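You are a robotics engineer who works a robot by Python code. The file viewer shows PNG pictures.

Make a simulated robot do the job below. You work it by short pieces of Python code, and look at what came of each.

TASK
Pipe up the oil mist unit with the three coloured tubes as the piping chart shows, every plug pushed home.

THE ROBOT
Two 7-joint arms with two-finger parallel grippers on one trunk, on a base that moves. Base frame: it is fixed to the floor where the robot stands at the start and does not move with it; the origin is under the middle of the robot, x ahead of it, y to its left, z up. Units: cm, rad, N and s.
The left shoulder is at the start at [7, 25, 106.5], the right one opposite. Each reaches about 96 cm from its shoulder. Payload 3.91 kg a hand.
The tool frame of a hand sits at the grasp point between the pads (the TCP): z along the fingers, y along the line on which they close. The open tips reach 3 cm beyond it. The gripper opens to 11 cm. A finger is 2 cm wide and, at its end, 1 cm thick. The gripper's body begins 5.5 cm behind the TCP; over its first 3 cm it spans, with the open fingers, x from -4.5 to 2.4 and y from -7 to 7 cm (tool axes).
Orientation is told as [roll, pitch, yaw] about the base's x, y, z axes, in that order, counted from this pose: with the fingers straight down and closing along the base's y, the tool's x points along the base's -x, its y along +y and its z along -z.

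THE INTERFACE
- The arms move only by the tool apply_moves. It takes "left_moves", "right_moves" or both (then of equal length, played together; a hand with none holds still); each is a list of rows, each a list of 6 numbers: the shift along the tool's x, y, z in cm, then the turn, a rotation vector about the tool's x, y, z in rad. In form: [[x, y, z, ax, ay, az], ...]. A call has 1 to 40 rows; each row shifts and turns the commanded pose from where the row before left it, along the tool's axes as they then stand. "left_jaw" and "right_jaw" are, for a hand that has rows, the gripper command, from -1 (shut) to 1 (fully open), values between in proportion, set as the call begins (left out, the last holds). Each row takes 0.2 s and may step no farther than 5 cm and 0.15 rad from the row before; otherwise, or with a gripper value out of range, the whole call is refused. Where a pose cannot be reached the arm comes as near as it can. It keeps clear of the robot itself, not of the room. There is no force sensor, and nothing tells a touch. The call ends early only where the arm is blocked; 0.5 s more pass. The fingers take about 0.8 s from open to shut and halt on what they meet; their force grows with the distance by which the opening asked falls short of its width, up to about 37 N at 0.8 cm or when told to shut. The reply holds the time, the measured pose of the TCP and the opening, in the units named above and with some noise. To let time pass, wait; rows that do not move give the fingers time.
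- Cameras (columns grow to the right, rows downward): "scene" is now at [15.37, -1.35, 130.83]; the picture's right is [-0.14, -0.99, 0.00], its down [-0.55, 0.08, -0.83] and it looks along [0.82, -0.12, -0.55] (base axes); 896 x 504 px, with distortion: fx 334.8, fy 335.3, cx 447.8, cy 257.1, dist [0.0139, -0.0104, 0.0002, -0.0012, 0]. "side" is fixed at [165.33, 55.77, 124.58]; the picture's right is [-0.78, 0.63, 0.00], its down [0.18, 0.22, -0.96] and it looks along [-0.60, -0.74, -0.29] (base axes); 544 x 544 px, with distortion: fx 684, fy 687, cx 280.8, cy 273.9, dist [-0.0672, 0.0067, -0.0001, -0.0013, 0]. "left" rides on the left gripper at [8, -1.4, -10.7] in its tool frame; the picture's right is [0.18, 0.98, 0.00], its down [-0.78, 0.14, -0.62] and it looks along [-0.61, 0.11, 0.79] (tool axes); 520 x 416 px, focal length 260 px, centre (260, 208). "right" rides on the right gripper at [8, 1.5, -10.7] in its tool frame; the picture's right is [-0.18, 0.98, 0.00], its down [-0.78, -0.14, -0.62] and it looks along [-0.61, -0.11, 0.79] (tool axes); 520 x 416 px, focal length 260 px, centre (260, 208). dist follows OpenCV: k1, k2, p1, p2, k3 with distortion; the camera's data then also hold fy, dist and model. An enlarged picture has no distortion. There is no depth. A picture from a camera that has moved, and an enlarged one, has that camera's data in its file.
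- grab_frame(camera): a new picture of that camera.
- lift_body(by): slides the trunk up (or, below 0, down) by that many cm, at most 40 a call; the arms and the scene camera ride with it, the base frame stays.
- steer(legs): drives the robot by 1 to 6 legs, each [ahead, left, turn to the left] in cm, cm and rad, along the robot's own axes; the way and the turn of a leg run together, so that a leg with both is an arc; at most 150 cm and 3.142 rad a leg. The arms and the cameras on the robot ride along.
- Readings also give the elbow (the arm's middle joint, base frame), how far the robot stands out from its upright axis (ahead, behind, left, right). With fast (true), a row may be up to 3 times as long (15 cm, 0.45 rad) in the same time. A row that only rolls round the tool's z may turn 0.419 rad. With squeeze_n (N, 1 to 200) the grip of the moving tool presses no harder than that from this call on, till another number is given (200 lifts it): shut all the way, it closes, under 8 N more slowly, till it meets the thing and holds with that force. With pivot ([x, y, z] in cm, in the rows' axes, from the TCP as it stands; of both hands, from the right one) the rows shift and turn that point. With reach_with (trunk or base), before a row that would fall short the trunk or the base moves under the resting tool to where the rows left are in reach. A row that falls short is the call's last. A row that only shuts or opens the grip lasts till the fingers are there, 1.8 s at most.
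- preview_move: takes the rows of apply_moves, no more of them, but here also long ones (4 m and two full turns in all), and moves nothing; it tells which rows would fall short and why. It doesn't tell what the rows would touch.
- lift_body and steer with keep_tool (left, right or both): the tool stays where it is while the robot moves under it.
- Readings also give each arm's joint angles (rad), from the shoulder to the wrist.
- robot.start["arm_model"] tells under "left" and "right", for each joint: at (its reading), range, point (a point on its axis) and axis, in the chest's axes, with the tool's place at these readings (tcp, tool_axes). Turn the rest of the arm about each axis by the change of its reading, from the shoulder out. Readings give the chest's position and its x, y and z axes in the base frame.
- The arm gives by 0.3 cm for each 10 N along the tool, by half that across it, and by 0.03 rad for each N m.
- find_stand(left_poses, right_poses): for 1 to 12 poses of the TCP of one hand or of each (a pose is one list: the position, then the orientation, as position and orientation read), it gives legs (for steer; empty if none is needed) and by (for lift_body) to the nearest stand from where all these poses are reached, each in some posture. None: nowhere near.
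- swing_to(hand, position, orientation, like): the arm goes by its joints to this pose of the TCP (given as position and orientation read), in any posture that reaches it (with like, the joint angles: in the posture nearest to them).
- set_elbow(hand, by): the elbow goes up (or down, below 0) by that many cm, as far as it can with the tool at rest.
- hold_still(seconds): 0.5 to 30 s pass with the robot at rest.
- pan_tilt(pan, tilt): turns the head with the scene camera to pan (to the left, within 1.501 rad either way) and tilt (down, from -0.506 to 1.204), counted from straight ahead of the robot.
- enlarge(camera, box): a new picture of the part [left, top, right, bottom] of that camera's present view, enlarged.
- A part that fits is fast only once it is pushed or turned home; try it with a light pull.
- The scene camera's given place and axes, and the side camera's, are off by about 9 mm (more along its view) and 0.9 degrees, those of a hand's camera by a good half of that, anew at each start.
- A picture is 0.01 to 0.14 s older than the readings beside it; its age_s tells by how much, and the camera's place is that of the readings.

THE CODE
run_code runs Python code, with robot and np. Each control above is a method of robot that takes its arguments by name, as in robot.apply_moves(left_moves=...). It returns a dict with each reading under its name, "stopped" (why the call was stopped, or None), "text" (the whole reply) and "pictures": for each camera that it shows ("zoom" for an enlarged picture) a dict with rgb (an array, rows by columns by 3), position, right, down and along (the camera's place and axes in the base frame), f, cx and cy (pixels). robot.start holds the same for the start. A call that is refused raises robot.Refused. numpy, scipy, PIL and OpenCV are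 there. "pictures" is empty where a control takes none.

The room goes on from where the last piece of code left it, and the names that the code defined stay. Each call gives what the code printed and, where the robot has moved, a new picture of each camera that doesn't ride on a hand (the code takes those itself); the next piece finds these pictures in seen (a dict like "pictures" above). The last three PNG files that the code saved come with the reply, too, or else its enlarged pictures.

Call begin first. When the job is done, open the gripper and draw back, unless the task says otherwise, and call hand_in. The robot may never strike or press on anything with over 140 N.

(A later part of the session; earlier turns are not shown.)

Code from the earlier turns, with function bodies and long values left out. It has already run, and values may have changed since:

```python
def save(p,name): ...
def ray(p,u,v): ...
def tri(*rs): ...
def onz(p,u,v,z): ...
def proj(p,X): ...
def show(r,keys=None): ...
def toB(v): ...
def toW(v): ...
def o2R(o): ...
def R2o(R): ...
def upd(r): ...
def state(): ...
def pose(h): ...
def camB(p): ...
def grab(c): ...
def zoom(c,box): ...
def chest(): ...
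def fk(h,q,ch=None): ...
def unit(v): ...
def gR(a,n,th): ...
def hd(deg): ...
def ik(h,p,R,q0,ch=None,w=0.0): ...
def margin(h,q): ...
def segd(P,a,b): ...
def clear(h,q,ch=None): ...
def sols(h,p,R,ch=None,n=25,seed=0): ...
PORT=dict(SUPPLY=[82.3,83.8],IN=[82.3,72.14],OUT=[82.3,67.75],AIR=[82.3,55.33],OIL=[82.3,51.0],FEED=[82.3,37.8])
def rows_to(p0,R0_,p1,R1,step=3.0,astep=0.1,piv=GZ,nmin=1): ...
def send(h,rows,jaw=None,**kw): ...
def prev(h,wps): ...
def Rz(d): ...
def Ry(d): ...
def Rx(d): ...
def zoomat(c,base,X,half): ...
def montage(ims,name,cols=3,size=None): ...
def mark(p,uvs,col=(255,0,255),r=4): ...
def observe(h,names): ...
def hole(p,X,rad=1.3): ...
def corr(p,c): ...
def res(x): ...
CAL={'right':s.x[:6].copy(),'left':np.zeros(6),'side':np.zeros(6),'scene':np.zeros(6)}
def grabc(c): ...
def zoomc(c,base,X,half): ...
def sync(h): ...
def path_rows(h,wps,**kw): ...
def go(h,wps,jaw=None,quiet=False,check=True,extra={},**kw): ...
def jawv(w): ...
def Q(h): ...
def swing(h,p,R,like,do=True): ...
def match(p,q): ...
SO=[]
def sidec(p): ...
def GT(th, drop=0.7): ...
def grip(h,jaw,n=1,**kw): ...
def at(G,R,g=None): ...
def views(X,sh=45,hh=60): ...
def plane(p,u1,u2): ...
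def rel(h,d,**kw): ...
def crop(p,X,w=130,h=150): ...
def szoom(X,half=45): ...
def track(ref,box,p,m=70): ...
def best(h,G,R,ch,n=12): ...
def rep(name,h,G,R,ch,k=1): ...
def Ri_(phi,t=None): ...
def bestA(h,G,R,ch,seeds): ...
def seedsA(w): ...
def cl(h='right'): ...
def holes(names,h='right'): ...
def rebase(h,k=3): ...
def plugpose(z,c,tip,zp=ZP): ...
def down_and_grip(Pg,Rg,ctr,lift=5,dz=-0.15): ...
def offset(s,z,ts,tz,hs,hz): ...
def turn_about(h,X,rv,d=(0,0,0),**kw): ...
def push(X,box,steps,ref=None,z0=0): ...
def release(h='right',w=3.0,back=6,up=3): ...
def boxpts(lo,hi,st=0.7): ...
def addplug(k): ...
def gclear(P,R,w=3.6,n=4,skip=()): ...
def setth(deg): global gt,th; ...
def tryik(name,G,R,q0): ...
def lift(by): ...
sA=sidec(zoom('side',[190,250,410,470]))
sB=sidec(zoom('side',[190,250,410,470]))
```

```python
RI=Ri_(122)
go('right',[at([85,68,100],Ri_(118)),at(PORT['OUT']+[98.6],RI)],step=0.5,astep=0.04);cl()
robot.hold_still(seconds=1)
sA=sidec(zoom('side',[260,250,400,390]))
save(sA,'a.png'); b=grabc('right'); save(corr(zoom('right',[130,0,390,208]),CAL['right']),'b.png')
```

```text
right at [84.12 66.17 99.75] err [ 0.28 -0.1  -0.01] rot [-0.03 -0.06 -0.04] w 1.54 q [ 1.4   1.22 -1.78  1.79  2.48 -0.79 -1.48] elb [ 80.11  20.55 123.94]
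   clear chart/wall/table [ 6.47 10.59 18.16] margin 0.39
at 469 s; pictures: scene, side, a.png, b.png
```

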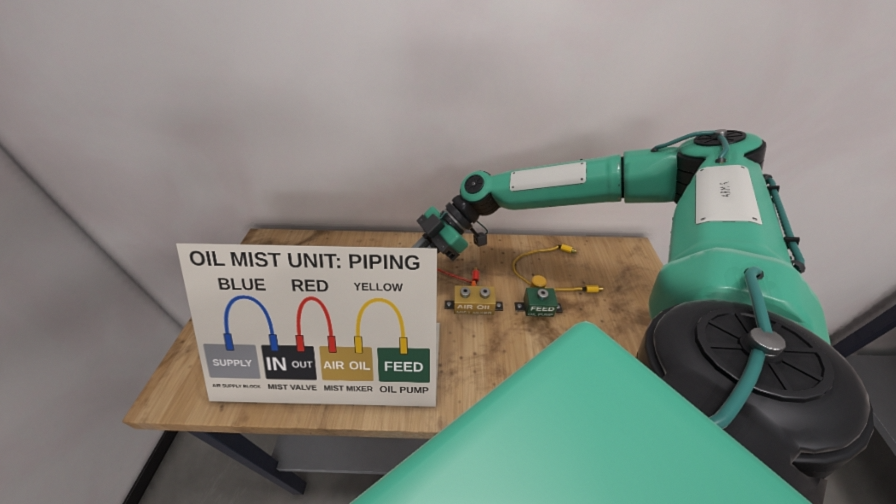

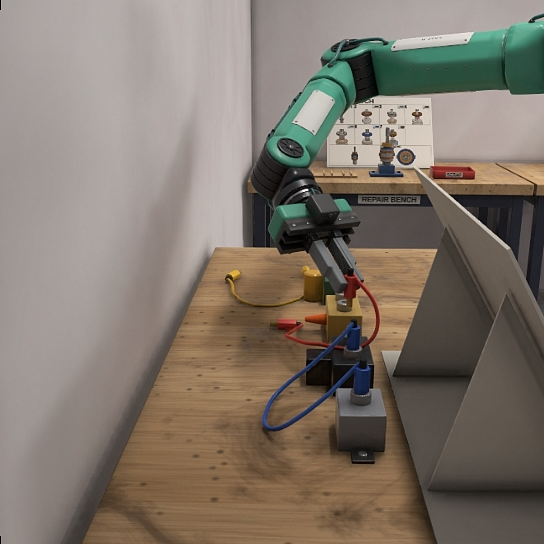

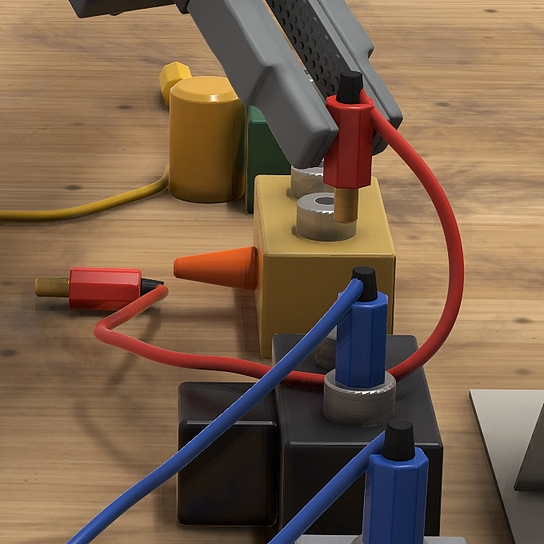

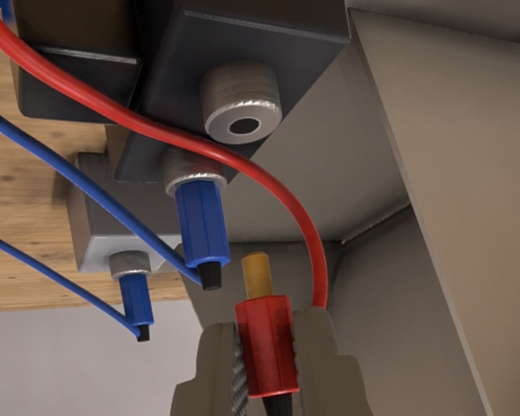

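```python
go('right',[at([85,67,107],Ri_(115)),at([91,64,109],Ri_(85))],step=0.6,astep=0.04);cl()
robot.hold_still(seconds=0.5)
sA=sidec(zoom('side',[190,200,430,440]))
go('right',[at([90,67,102],Ri_(85)),at([87,68,99],Ri_(100))],step=0.5,astep=0.04);cl()
robot.hold_still(seconds=0.5)
sB=sidec(zoom('side',[190,200,430,440]))
montage([sA['rgb'],sB['rgb']],'a.png'); save(grabc('right'),'b.png')
```

```text
right at [ 90.7   61.56 110.11] err [-0.1  -0.12 -0.05] rot [ 0.22 -0.12 -0.03] w 1.54 q [ 1.59  1.48 -1.76  2.    1.97 -0.51 -0.58] elb [ 74.23  12.23 126.88]
   clear chart/wall/table [ 9.29 13.35 28.37] margin 0.51
right at [ 87.46  65.55 100.36] err [ 0.06 -0.15  0.2 ] rot [-0.08  0.15 -0.22] w 1.54 q [ 1.34  1.31 -1.73  1.88  2.28 -0.48 -1.11] elb [ 78.22  17.46 124.02]
   clear chart/wall/table [ 7.48 12.53 18.6 ] margin 0.58
at 481 s; pictures: scene, side, a.png, b.png
```

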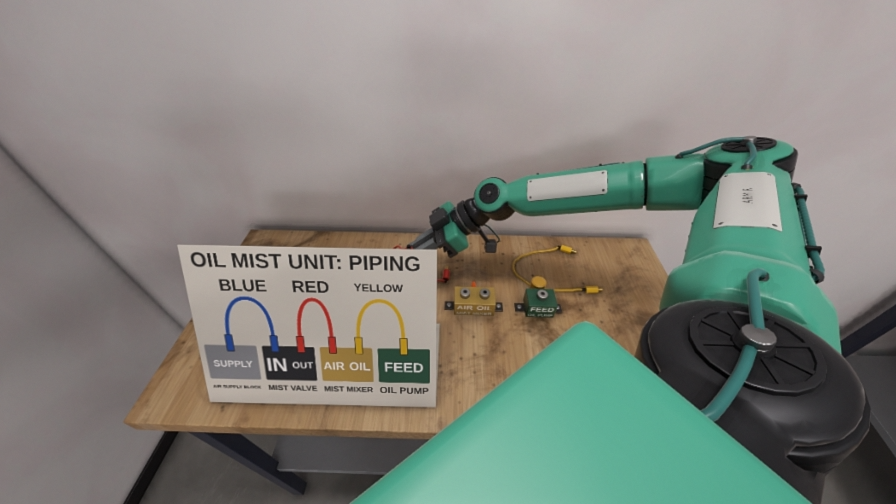

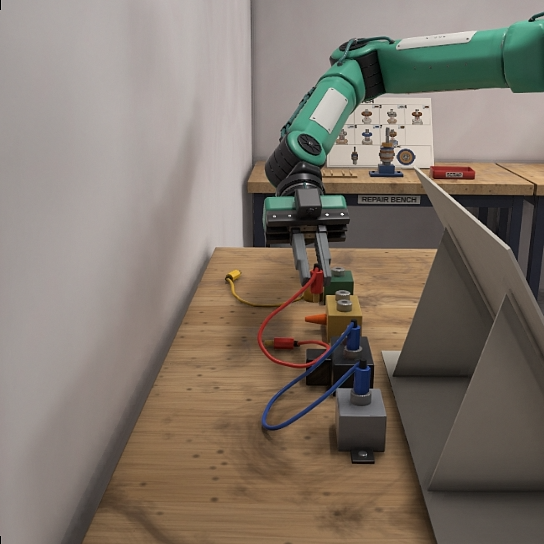

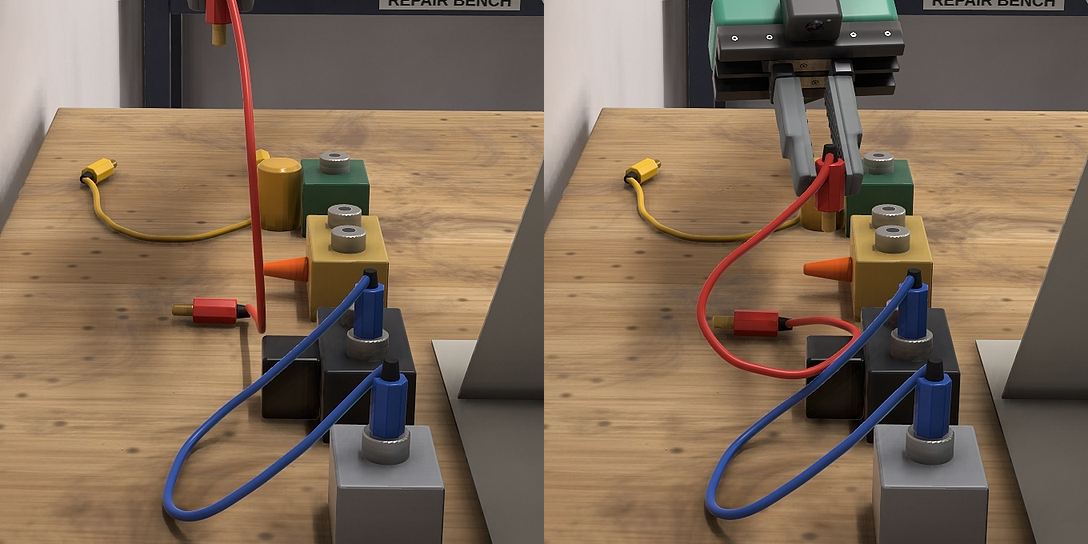

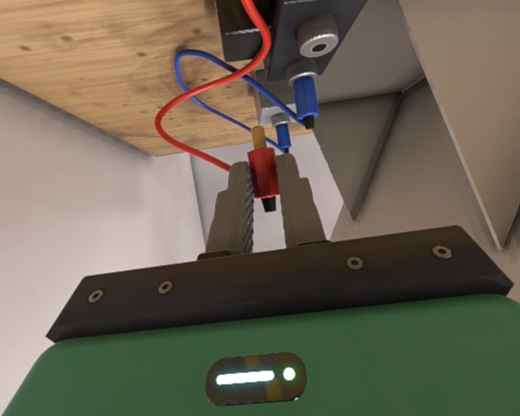

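```python
RI=Ri_(122)
go('right',[at([84.5,68.2,98],Ri_(110)),at(PORT['OUT']+[97.6],RI)],step=0.4,astep=0.03);cl()
robot.hold_still(seconds=1)
sA=sidec(zoom('side',[240,260,400,420])); save(sA,'a.png')
s1,z1=views(PORT['OUT']+[94.0],hh=70); save(s1,'b.png');save(z1,'c.png')
```

```text
right at [83.9  66.13 98.77] err [ 0.06 -0.13  0.01] rot [-0.11  0.08 -0.09] w 1.54 q [ 1.32  1.22 -1.72  1.78  2.45 -0.79 -1.48] elb [ 79.98  20.64 122.86]
   clear chart/wall/table [ 6.78 10.67 17.22] margin 0.41
at 485 s; pictures: scene, side, a.png, b.png, c.png
```

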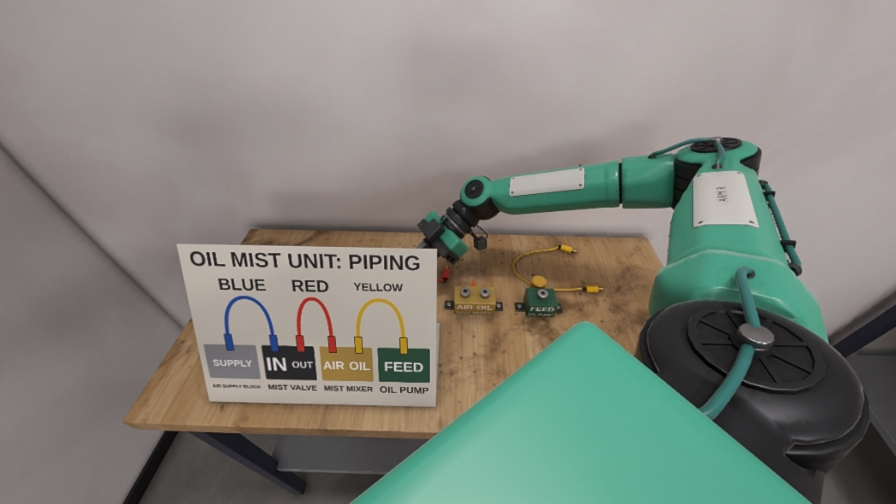

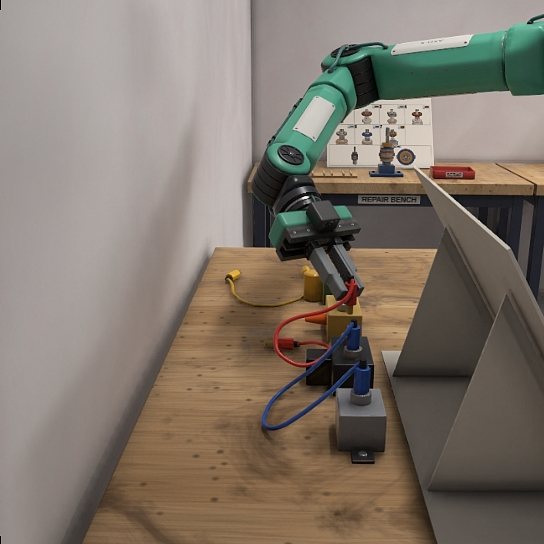

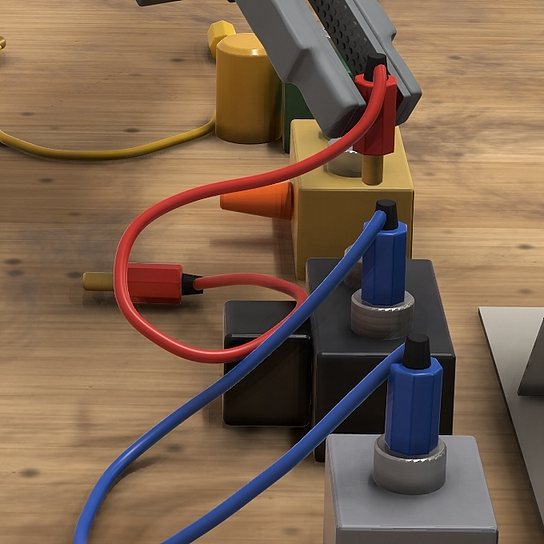

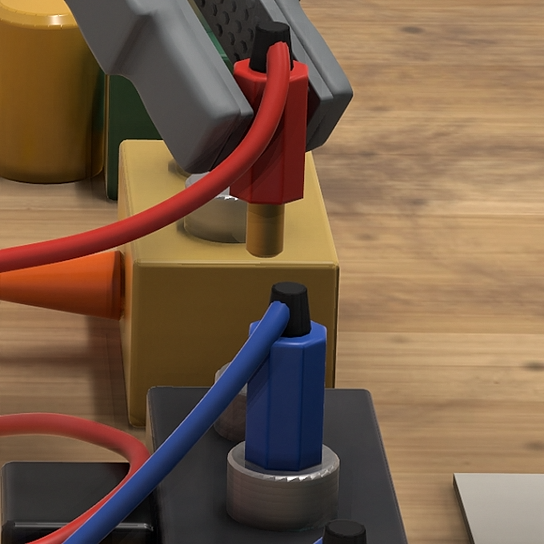

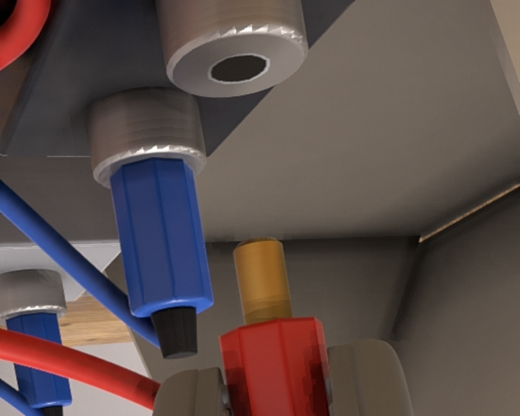

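```python
SOd={k:(sidec(z),uv) for k,z,uv in SO}
def holepx(k,s):
    z,uv=SOd[k]; o,d=ray(z,*uv); return proj(s,o+80*d)
hs=holepx('OUT',s1); print(hs)
T,H=offset(s1,z1,(265,251),(258,243),hs,(239,68))
n1=plane(s1,(271,68),(265,251)); n2=plane(z1,(258,243),(277,410)); ax=unit(np.cross(n1,n2)); print('axis',ax*100)
d=H-T; rel('right',[d[0],d[1],d[2]+0.35],step=0.3)
s0=s1
s1,z1=views(PORT['OUT']+[94.0],hh=45)
z1=zoomc('right',grabc('right'),PORT['OUT']+[92.4],45)
t=track(s0,(235,20,310,110),s1,m=160); print(t,'tip now',np.array([265,251])+t[:2],'hole',hs)
mark(s1,[hs,np.array([265,251])+t[:2]]).save('b.png');save(z1,'c.png')
```

```text
[268.45 373.37]
tip [82.77 68.2  94.53] 0.04 hole [82.63 68.21 91.73] 0.02 d [-0.15  0.01 -2.8 ] tip in tool [ 2.12 -0.15  4.36]
axis [ 0.42  7.5  99.72]
right at [83.72 66.24 96.33] err [ 0.03 -0.03  0.02] rot [-0.11  0.08 -0.09] w 1.54 q [ 1.26  1.2  -1.71  1.75  2.46 -0.77 -1.52] elb [ 79.85  20.97 122.17]
[  2.09 112.66   0.92] tip now [267.09 363.66] hole [268.45 373.37]
at 488 s; pictures: scene, side, b.png, c.png
```

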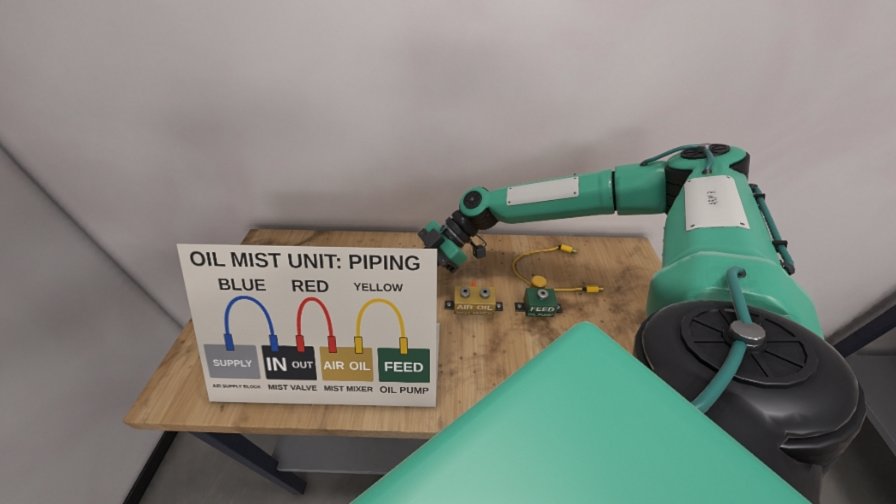

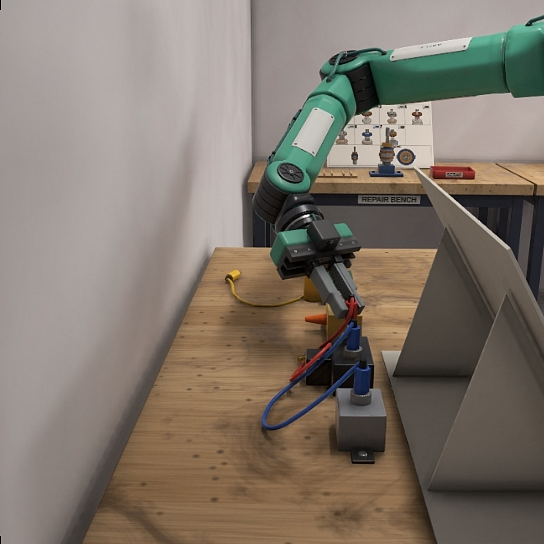

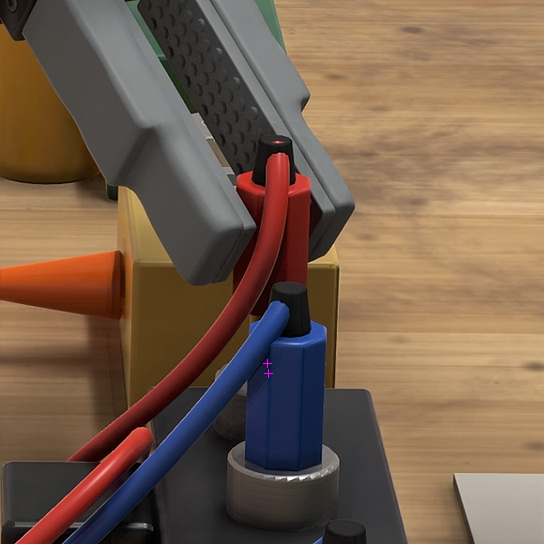

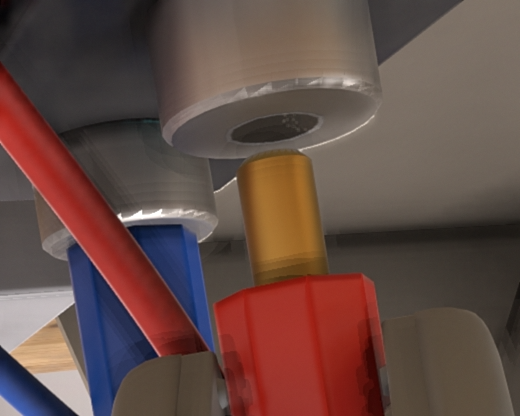

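```python
robot.hold_still(seconds=1.5)
save(sidec(zoom('side',[270,300,380,410])),'a.png'); save(grabc('right'),'b.png'); save(zoom('scene',[400,230,500,320]),'c.png')
```

```text
at 489 s; pictures: scene, side, a.png, b.png, c.png
```

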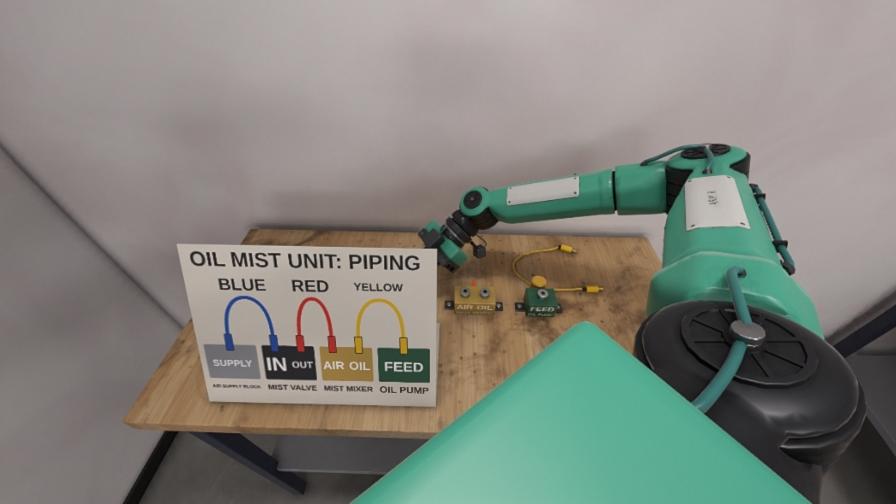

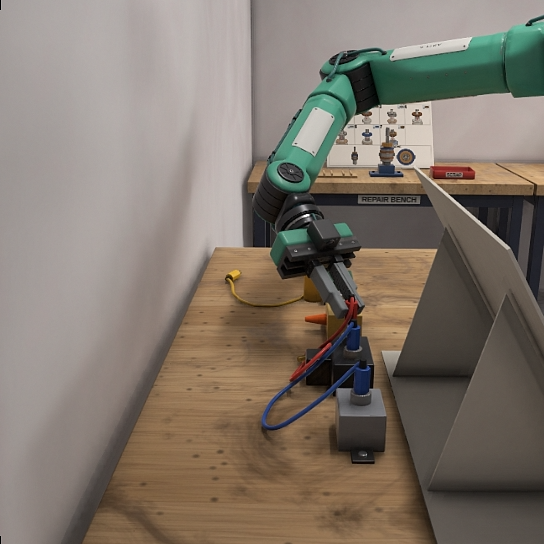

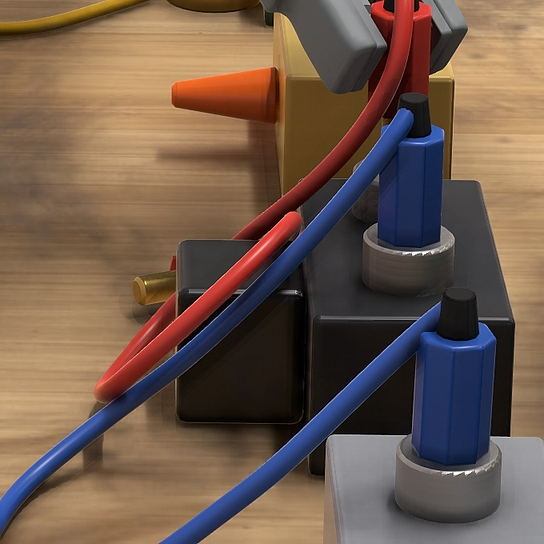

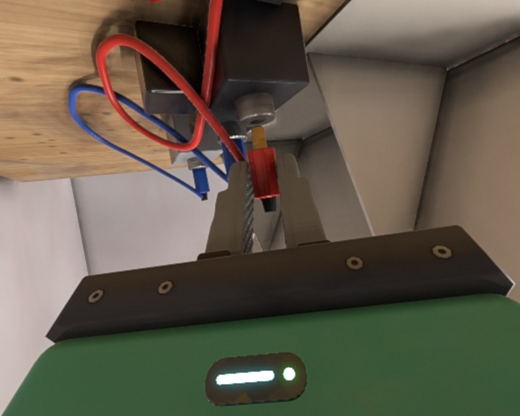

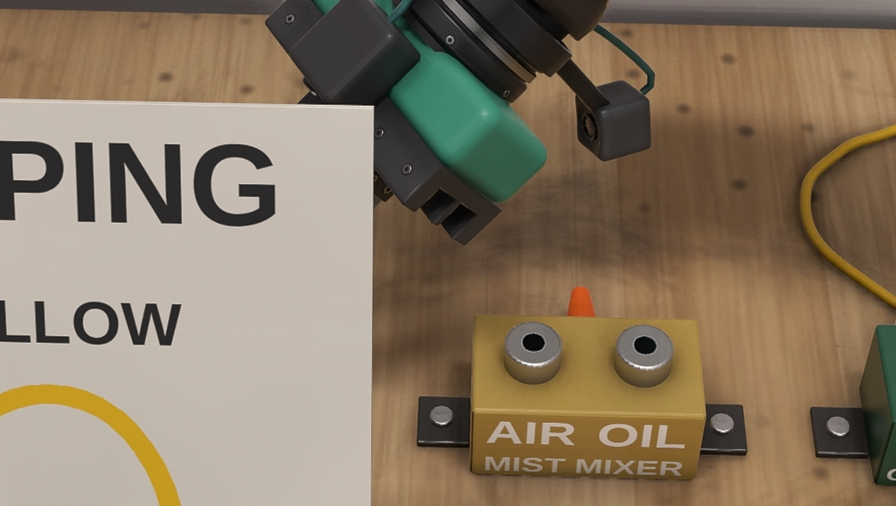

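```python
rel('right',[0,0,5],step=0.6)
go('right',[at([87,66,110],Ri_(110)),at([90,64,122],Ri_(95)),at([92,64,131],Ri_(90))],step=0.7,astep=0.04);cl()
robot.hold_still(seconds=1.5)
sA=sidec(zoom('side',[150,220,410,480]))
go('right',[at([98.5,80,130],Ri_(85))],step=0.6,astep=0.04);cl()
robot.hold_still(seconds=3)
sB=sidec(zoom('side',[150,220,410,480]))
montage([sA['rgb'],sB['rgb']],'a.png')
```

```text
right at [ 83.63  66.26 101.51] err [-0.06 -0.01  0.2 ] rot [-0.11  0.08 -0.09] w 1.54 q [ 1.34  1.24 -1.67  1.81  2.42 -0.82 -1.4 ] elb [ 79.42  19.48 123.69]
right at [ 92.06  61.62 132.07] err [ 0.06 -0.05 -0.09] rot [0.23 0.03 0.31] w 1.54 q [ 1.78  1.39 -1.39  1.84  2.11 -1.04 -0.45] elb [ 76.52  15.22 129.9 ]
   clear chart/wall/table [23.72 10.74 36.47] margin 0.67
right at [ 98.37  77.64 131.36] err [ 0.08 -0.03  0.2 ] rot [-0.23 -0.08  0.08] w 1.54 q [ 1.81  0.99 -1.53  1.53  1.96 -0.89 -0.32] elb [ 83.02  29.12 133.07]
   clear chart/wall/table [25.54  5.76 39.93] margin 0.90
at 515 s; pictures: scene, side, a.png
```

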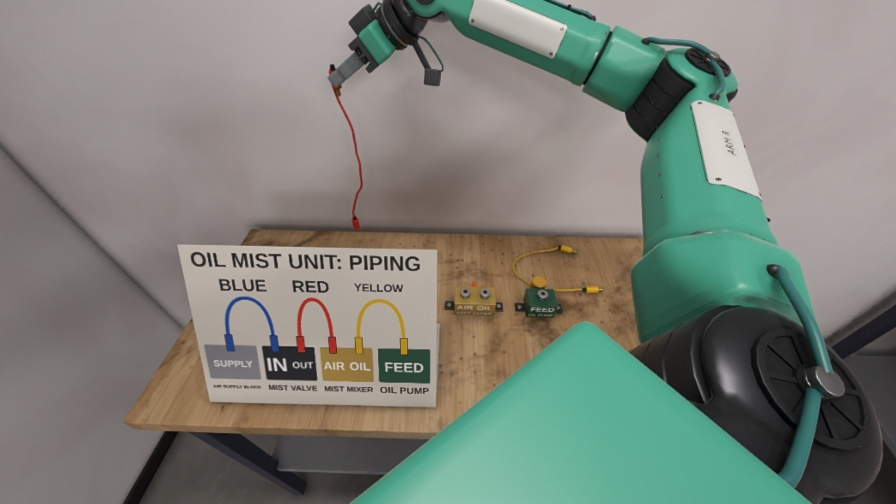

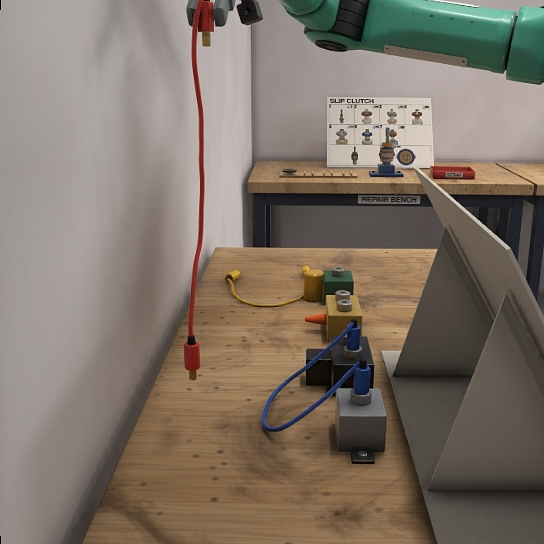

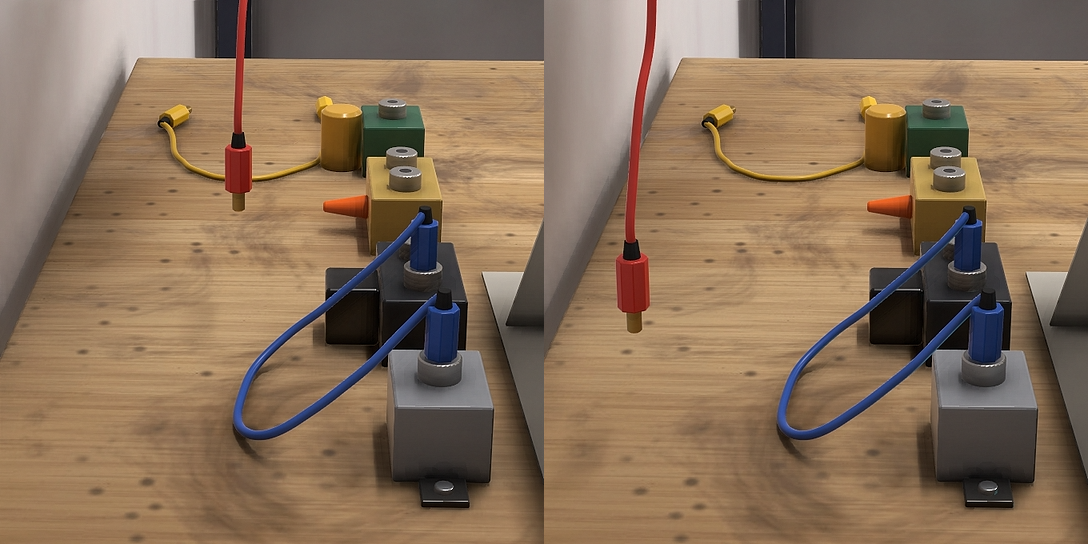

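```python
Xt,e=tri(ray(sidec(camB(seen['side'])),193,378),ray(camB(seen['scene']),357,230)); print(Xt,e)
Gc=np.array([99,86,124.2])
go('right',[at([99,86,130],Ri_(85))],step=0.5)
robot.hold_still(seconds=2)
go('right',[at(Gc,Ri_(85))],step=0.5)
go('right',[at([97,84,121],Ri_(85)),at([94,80.5,118],Ri_(88)),at([90,76.5,113.5],Ri_(92))],step=0.5);cl()
robot.hold_still(seconds=0.5)
sA=sidec(zoom('side',[150,230,410,490]))
go('right',[at([86.5,72.5,108],Ri_(100)),at([84,69.5,103],Ri_(108))],step=0.5);cl()
robot.hold_still(seconds=0.5)
sB=sidec(zoom('side',[150,230,410,490]))
montage([sA['rgb'],sB['rgb']],'a.png')
```

```text
[100.91  83.43  92.73] [0.31 0.31]
right at [ 98.81  83.47 131.31] err [ 0.02 -0.21  0.15] rot [-0.23 -0.08  0.08] w 1.54 q [ 1.8   0.85 -1.54  1.42  1.94 -0.87 -0.3 ] elb [ 84.07  34.31 133.98]
right at [ 99.03  83.7  125.33] err [ 0.24  0.02 -0.03] rot [-0.23 -0.08  0.08] w 1.54 q [ 1.72  0.88 -1.56  1.46  1.91 -0.77 -0.32] elb [ 84.32  33.35 131.42]
right at [ 90.36  74.09 114.58] err [ 0.27 -0.08 -0.08] rot [-0.12  0.36 -0.07] w 1.54 q [ 1.56  1.17 -1.6   1.86  1.89 -0.62 -0.41] elb [ 81.19  22.99 127.  ]
   clear chart/wall/table [ 9.17 12.   33.03] margin 0.65
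right at [ 84.66  67.4  104.24] err [-0.07  0.11  0.08] rot [ 0.11 -0.14 -0.04] w 1.54 q [ 1.31  1.29 -1.58  1.92  2.23 -0.64 -1.07] elb [ 78.34  18.04 123.86]
   clear chart/wall/table [ 4.02 13.23 22.73] margin 0.60
at 541 s; pictures: scene, side, a.png
```

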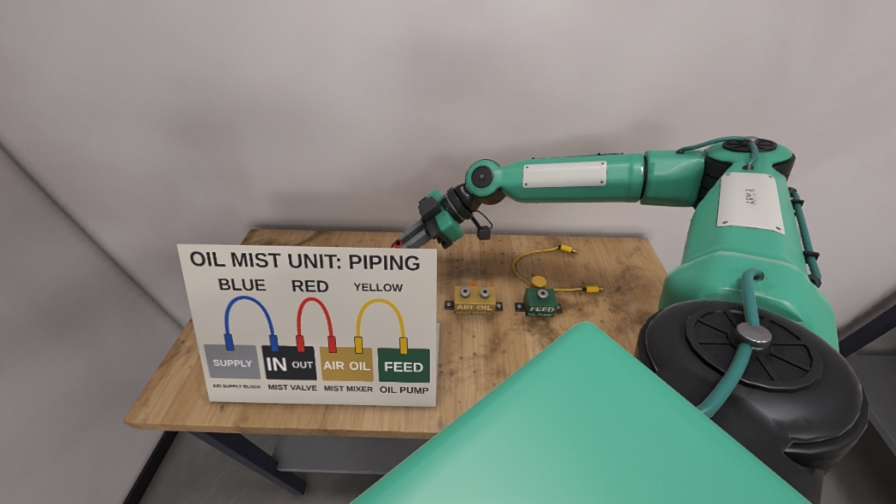

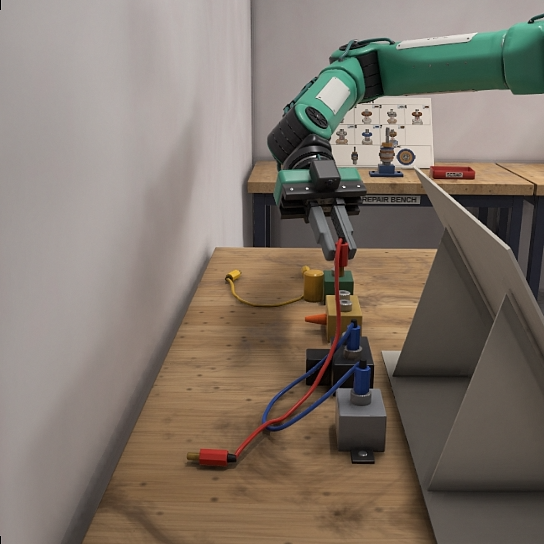

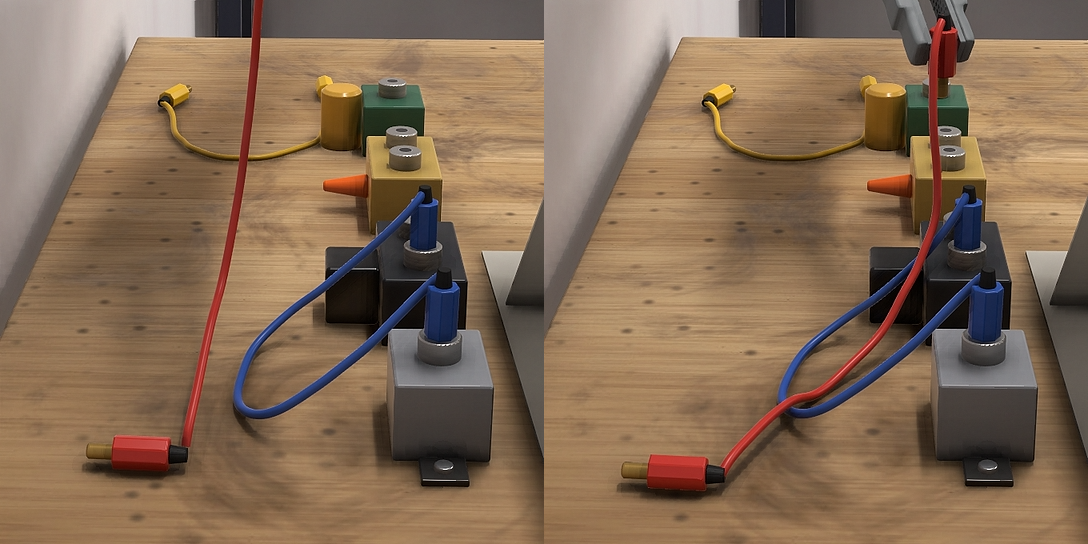

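```python
RI=Ri_(125)
go('right',[at([83,68.5,100],Ri_(118)),at([82.45,68.25,97.4],RI)],step=0.4,astep=0.03);cl()
robot.hold_still(seconds=1)
sA=sidec(zoom('side',[170,260,410,500])); save(sA,'a.png')
s1,z1=views(PORT['OUT']+[94.0],hh=70); save(s1,'b.png');save(z1,'c.png')
```

```text
right at [84.01 66.31 98.6 ] err [ 0.22 -0.03  0.04] rot [-0.1   0.05  0.13] w 1.54 q [ 1.17  1.2  -1.52  1.74  2.38 -0.89 -1.46] elb [ 79.65  20.63 120.95]
   clear chart/wall/table [ 7.3   9.82 17.04] margin 0.48
at 545 s; pictures: scene, side, a.png, b.png, c.png
```

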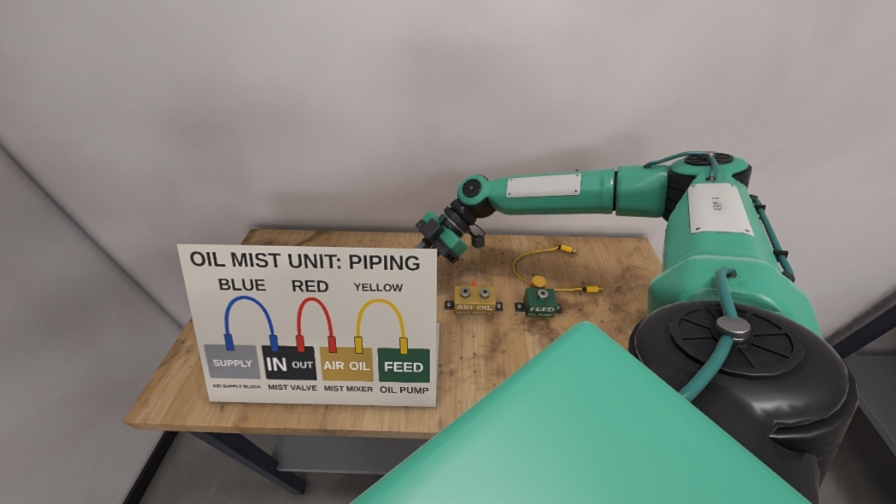

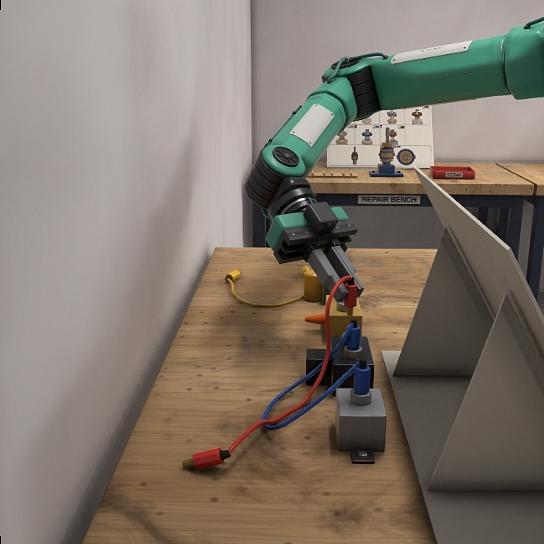

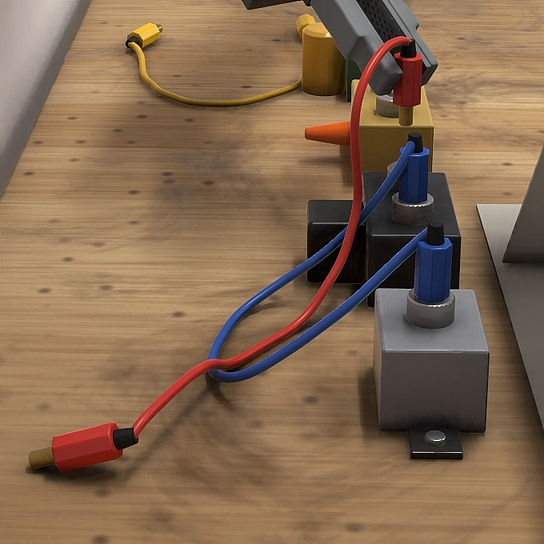

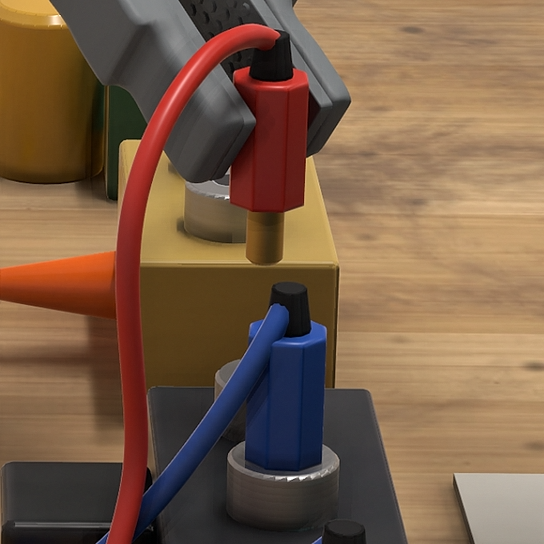

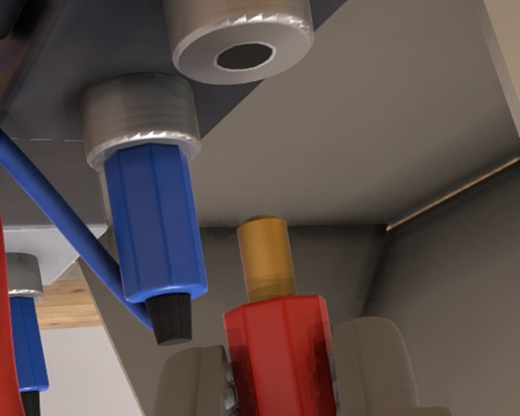

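```python
hs=holepx('OUT',s1)
T,H=offset(s1,z1,(264.5,258),(262,219),hs,(245,56))
z2=zoomc('right',grabc('right'),T+[0,0,2.3],50); save(z2,'a.png')
d=H-T; rel('right',[d[0],d[1],d[2]+0.3],step=0.3)
s0=s1; tip0=np.array([264.5,258])
s1=szoom(PORT['OUT']+[94.0])
z1=zoomc('right',grabc('right'),PORT['OUT']+[92.4],45)
t=track(s0,(240,30,310,120),s1,m=160); print(t,'tip now',tip0+t[:2],'hole',holepx('OUT',s1))
mark(s1,[hs,tip0+t[:2]]).save('b.png');save(z1,'c.png')
```

```text
tip [82.78 67.96 94.26] 0.0 hole [82.62 68.02 91.65] 0.02 d [-0.17  0.06 -2.6 ] tip in tool [2.38 0.05 4.17]
right at [83.89 66.49 96.18] err [ 0.27  0.08 -0.07] rot [-0.14  0.1   0.22] w 1.54 q [ 1.13  1.18 -1.54  1.71  2.4  -0.86 -1.51] elb [ 79.78  21.25 120.27]
[  6.99 107.18   0.9 ] tip now [271.49 365.18] hole [268.45 373.37]
at 547 s; pictures: scene, side, a.png, b.png, c.png
```

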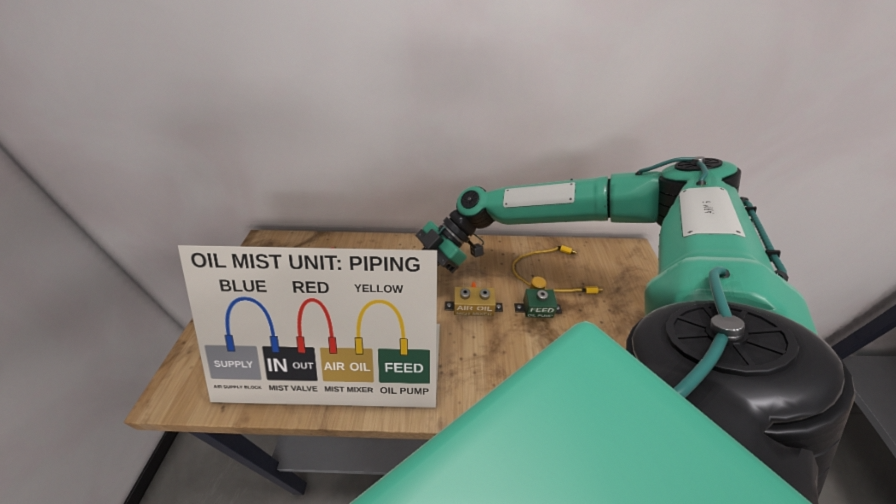

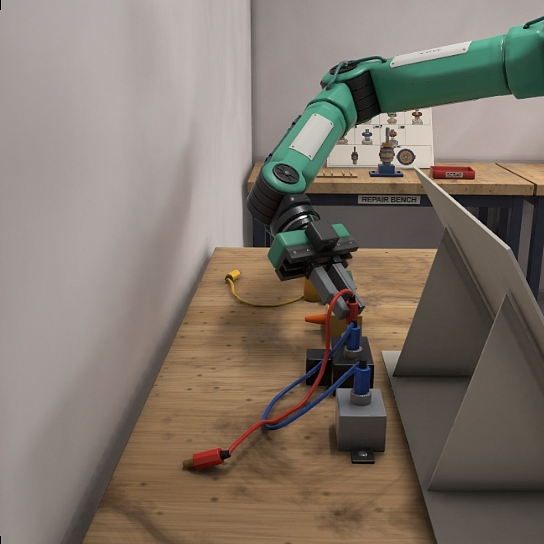

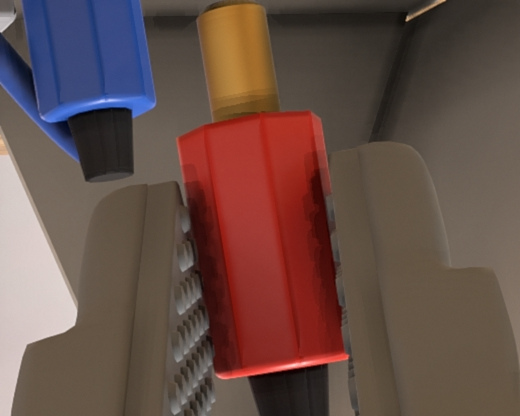

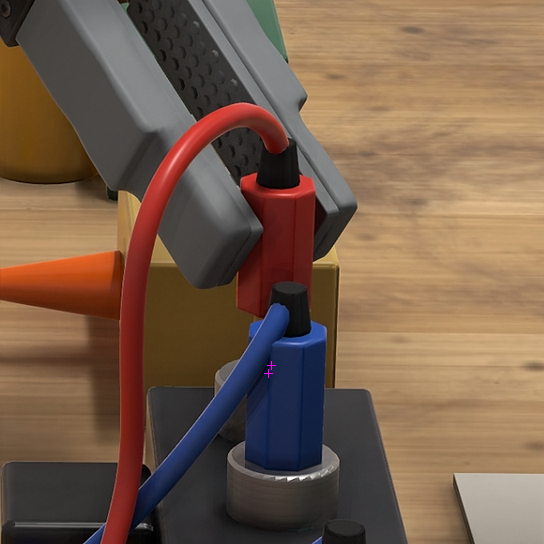

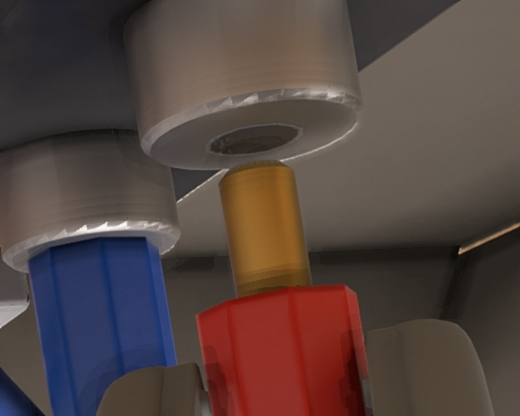

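```python
T,H=offset(s1,z1,tip0+t[:2],(257,166),hs,(255,140))
d=H-T; rel('right',[0.8*d[0],0.8*d[1],-0.27],step=0.3,nmin=2)
s1=szoom(PORT['OUT']+[94.0])
z1=zoomc('right',grabc('right'),PORT['OUT']+[92.4],45)
t=track(s0,(240,75,310,150),s1,m=160); print(t,'tip now',tip0+t[:2],'hole',hs)
save(s1,'b.png');save(z1,'c.png')
```

```text
tip [82.57 68.27 91.95] 0.03 hole [82.62 68.16 91.72] 0.03 d [ 0.05 -0.11 -0.23] tip in tool [2.18 0.04 4.25]
right at [83.78 66.19 95.96] err [ 0.12 -0.12 -0.02] rot [-0.1   0.05  0.01] w 1.54 q [ 1.12  1.18 -1.54  1.71  2.4  -0.86 -1.52] elb [ 79.5   20.94 120.12]
[  4.5  117.27   0.97] tip now [269.   375.27] hole [268.45 373.37]
at 548 s; pictures: scene, side, b.png, c.png
```

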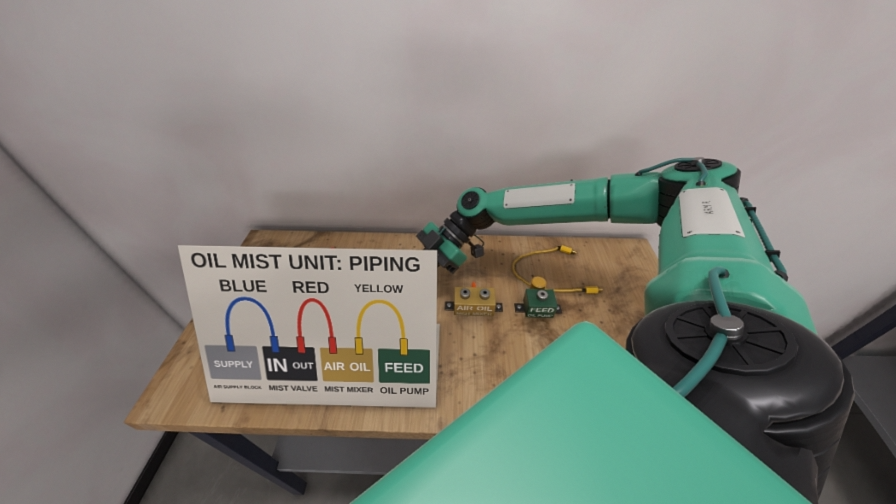

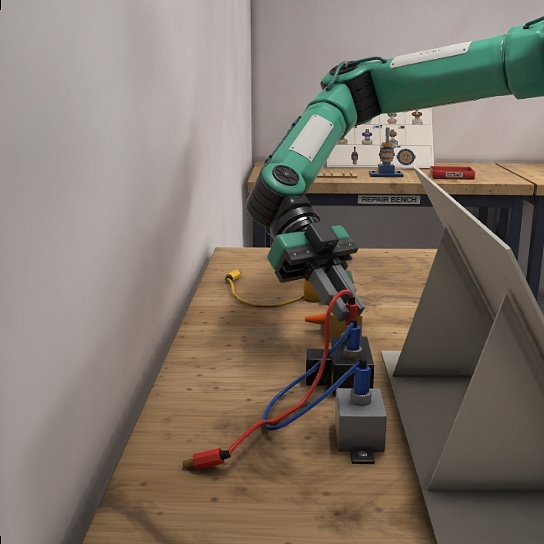

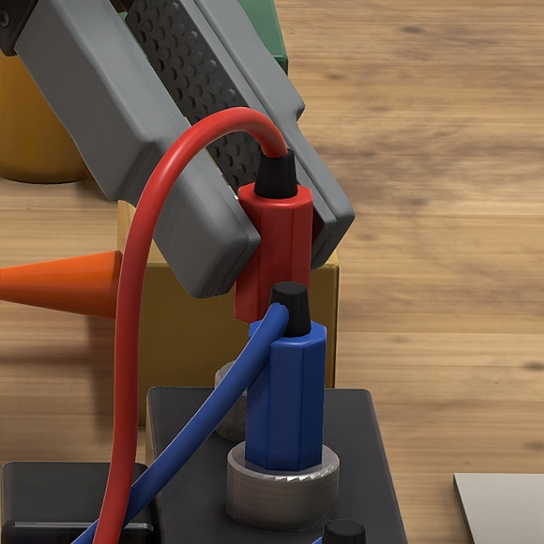

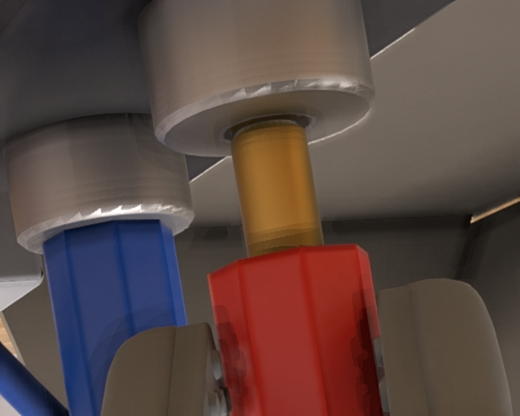

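```python
Xs=PORT['OUT']+[94.0]; bx=(240,165,314,225)
ref,zc=push(Xs,bx,[0.4,0.4,0.4,0.3])
rel('right',0.08*hd(125),step=0.2,quiet=True)
ref,zc=push(Xs,bx,[0.25,0.2,0.2],ref,zc)
save(zoomc('right',grabc('right'),PORT['OUT']+[92.8],55),'b.png')
```

```text
cmd 0.40  seen down 0.30  x 0.01  (0.99) read [ 0.15 -0.05  0.1 ] [-0.05  0.08 -0.05] 1.54
cmd 0.80  seen down 0.63  x 0.01  (0.99) read [ 0.13 -0.05  0.18] [ 0.17  0.16 -0.03] 1.54
cmd 1.20  seen down 0.80  x 0.02  (1.00) read [ 0.26 -0.02  0.4 ] [0.29 0.29 0.08] 1.54
cmd 1.50  seen down 0.90  x 0.03  (0.99) read [ 0.2  -0.09  0.55] [ 0.53  0.25 -0.1 ] 1.54
cmd 1.75  seen down 1.27  x 0.03  (0.99) read [ 0.23 -0.1   0.46] [0.35 0.41 0.29] 1.54
cmd 1.95  seen down 1.39  x 0.02  (0.98) read [ 0.25 -0.09  0.5 ] [0.44 0.27 0.05] 1.54
cmd 2.15  seen down 1.41  x 0.03  (0.98) read [ 0.27 -0.09  0.7 ] [0.53 0.45 0.14] 1.54
at 553 s; pictures: scene, side, a.png, b.png
```

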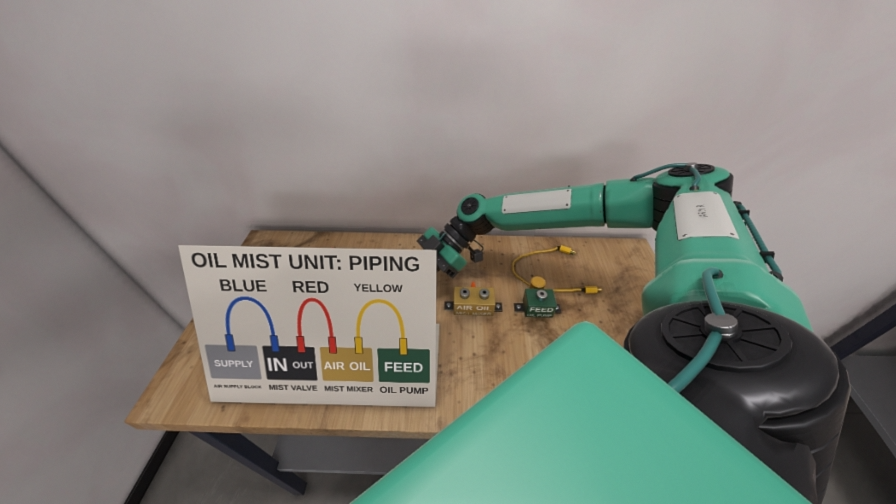

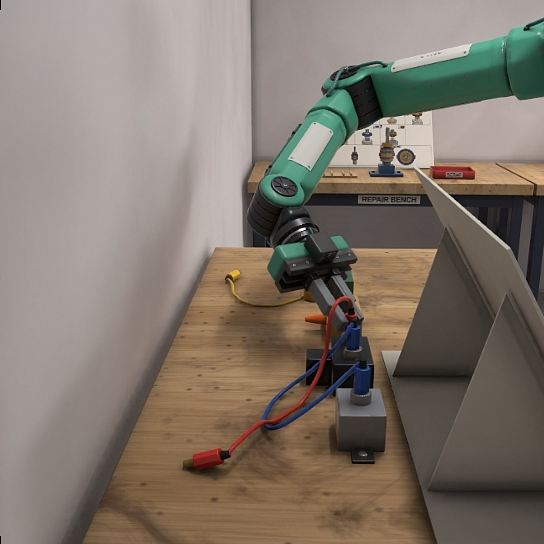

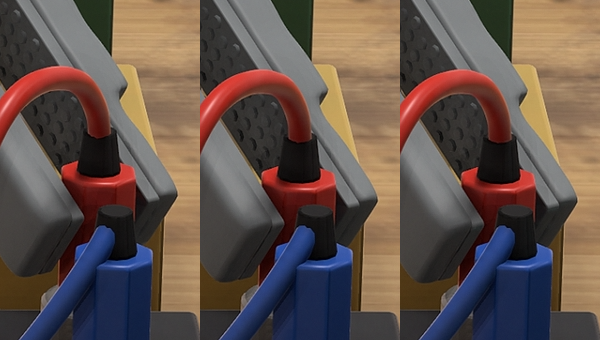

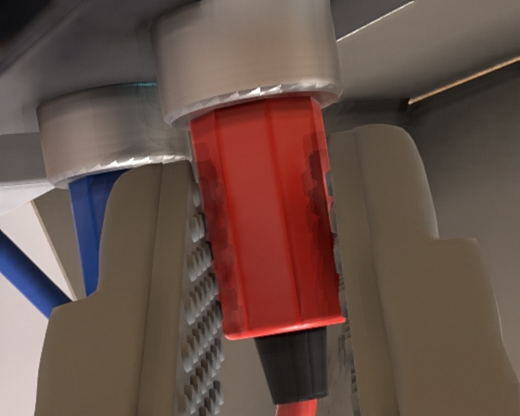

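```python
rel('right',-0.08*hd(125),step=0.2,quiet=True)
ref,zc=push(Xs,bx,[-0.7,-0.3,0.3],ref,zc)
release(w=2.8,back=6,up=7); addplug('OUT')
sA=sidec(zoom('side',[160,270,400,510])); save(sA,'b.png'); save(grabc('right'),'c.png')
```

```text
cmd 1.45  seen down 1.41  x 0.02  (0.98) read [ 0.21 -0.01  0.01] [0.16 0.27 0.23] 1.54
cmd 1.15  seen down 1.41  x 0.01  (0.98) read [ 0.19  0.   -0.27] [-0.1   0.05 -0.05] 1.54
cmd 1.45  seen down 1.41  x -0.01  (0.97) read [ 0.17 -0.    0.04] [-0.04 -0.03  0.04] 1.54
width 2.86 None [ 0.15 -0.07  0.01]
right at [ 86.64  62.2  104.89] err [ 0.17 -0.09 -0.08] rot [-0.15 -0.18 -0.11] w 2.86 q [ 1.24  1.31 -1.47  1.75  2.42 -1.03 -1.44] elb [ 77.91  17.67 123.64]
at 559 s; pictures: scene, side, a.png, b.png, c.png
```

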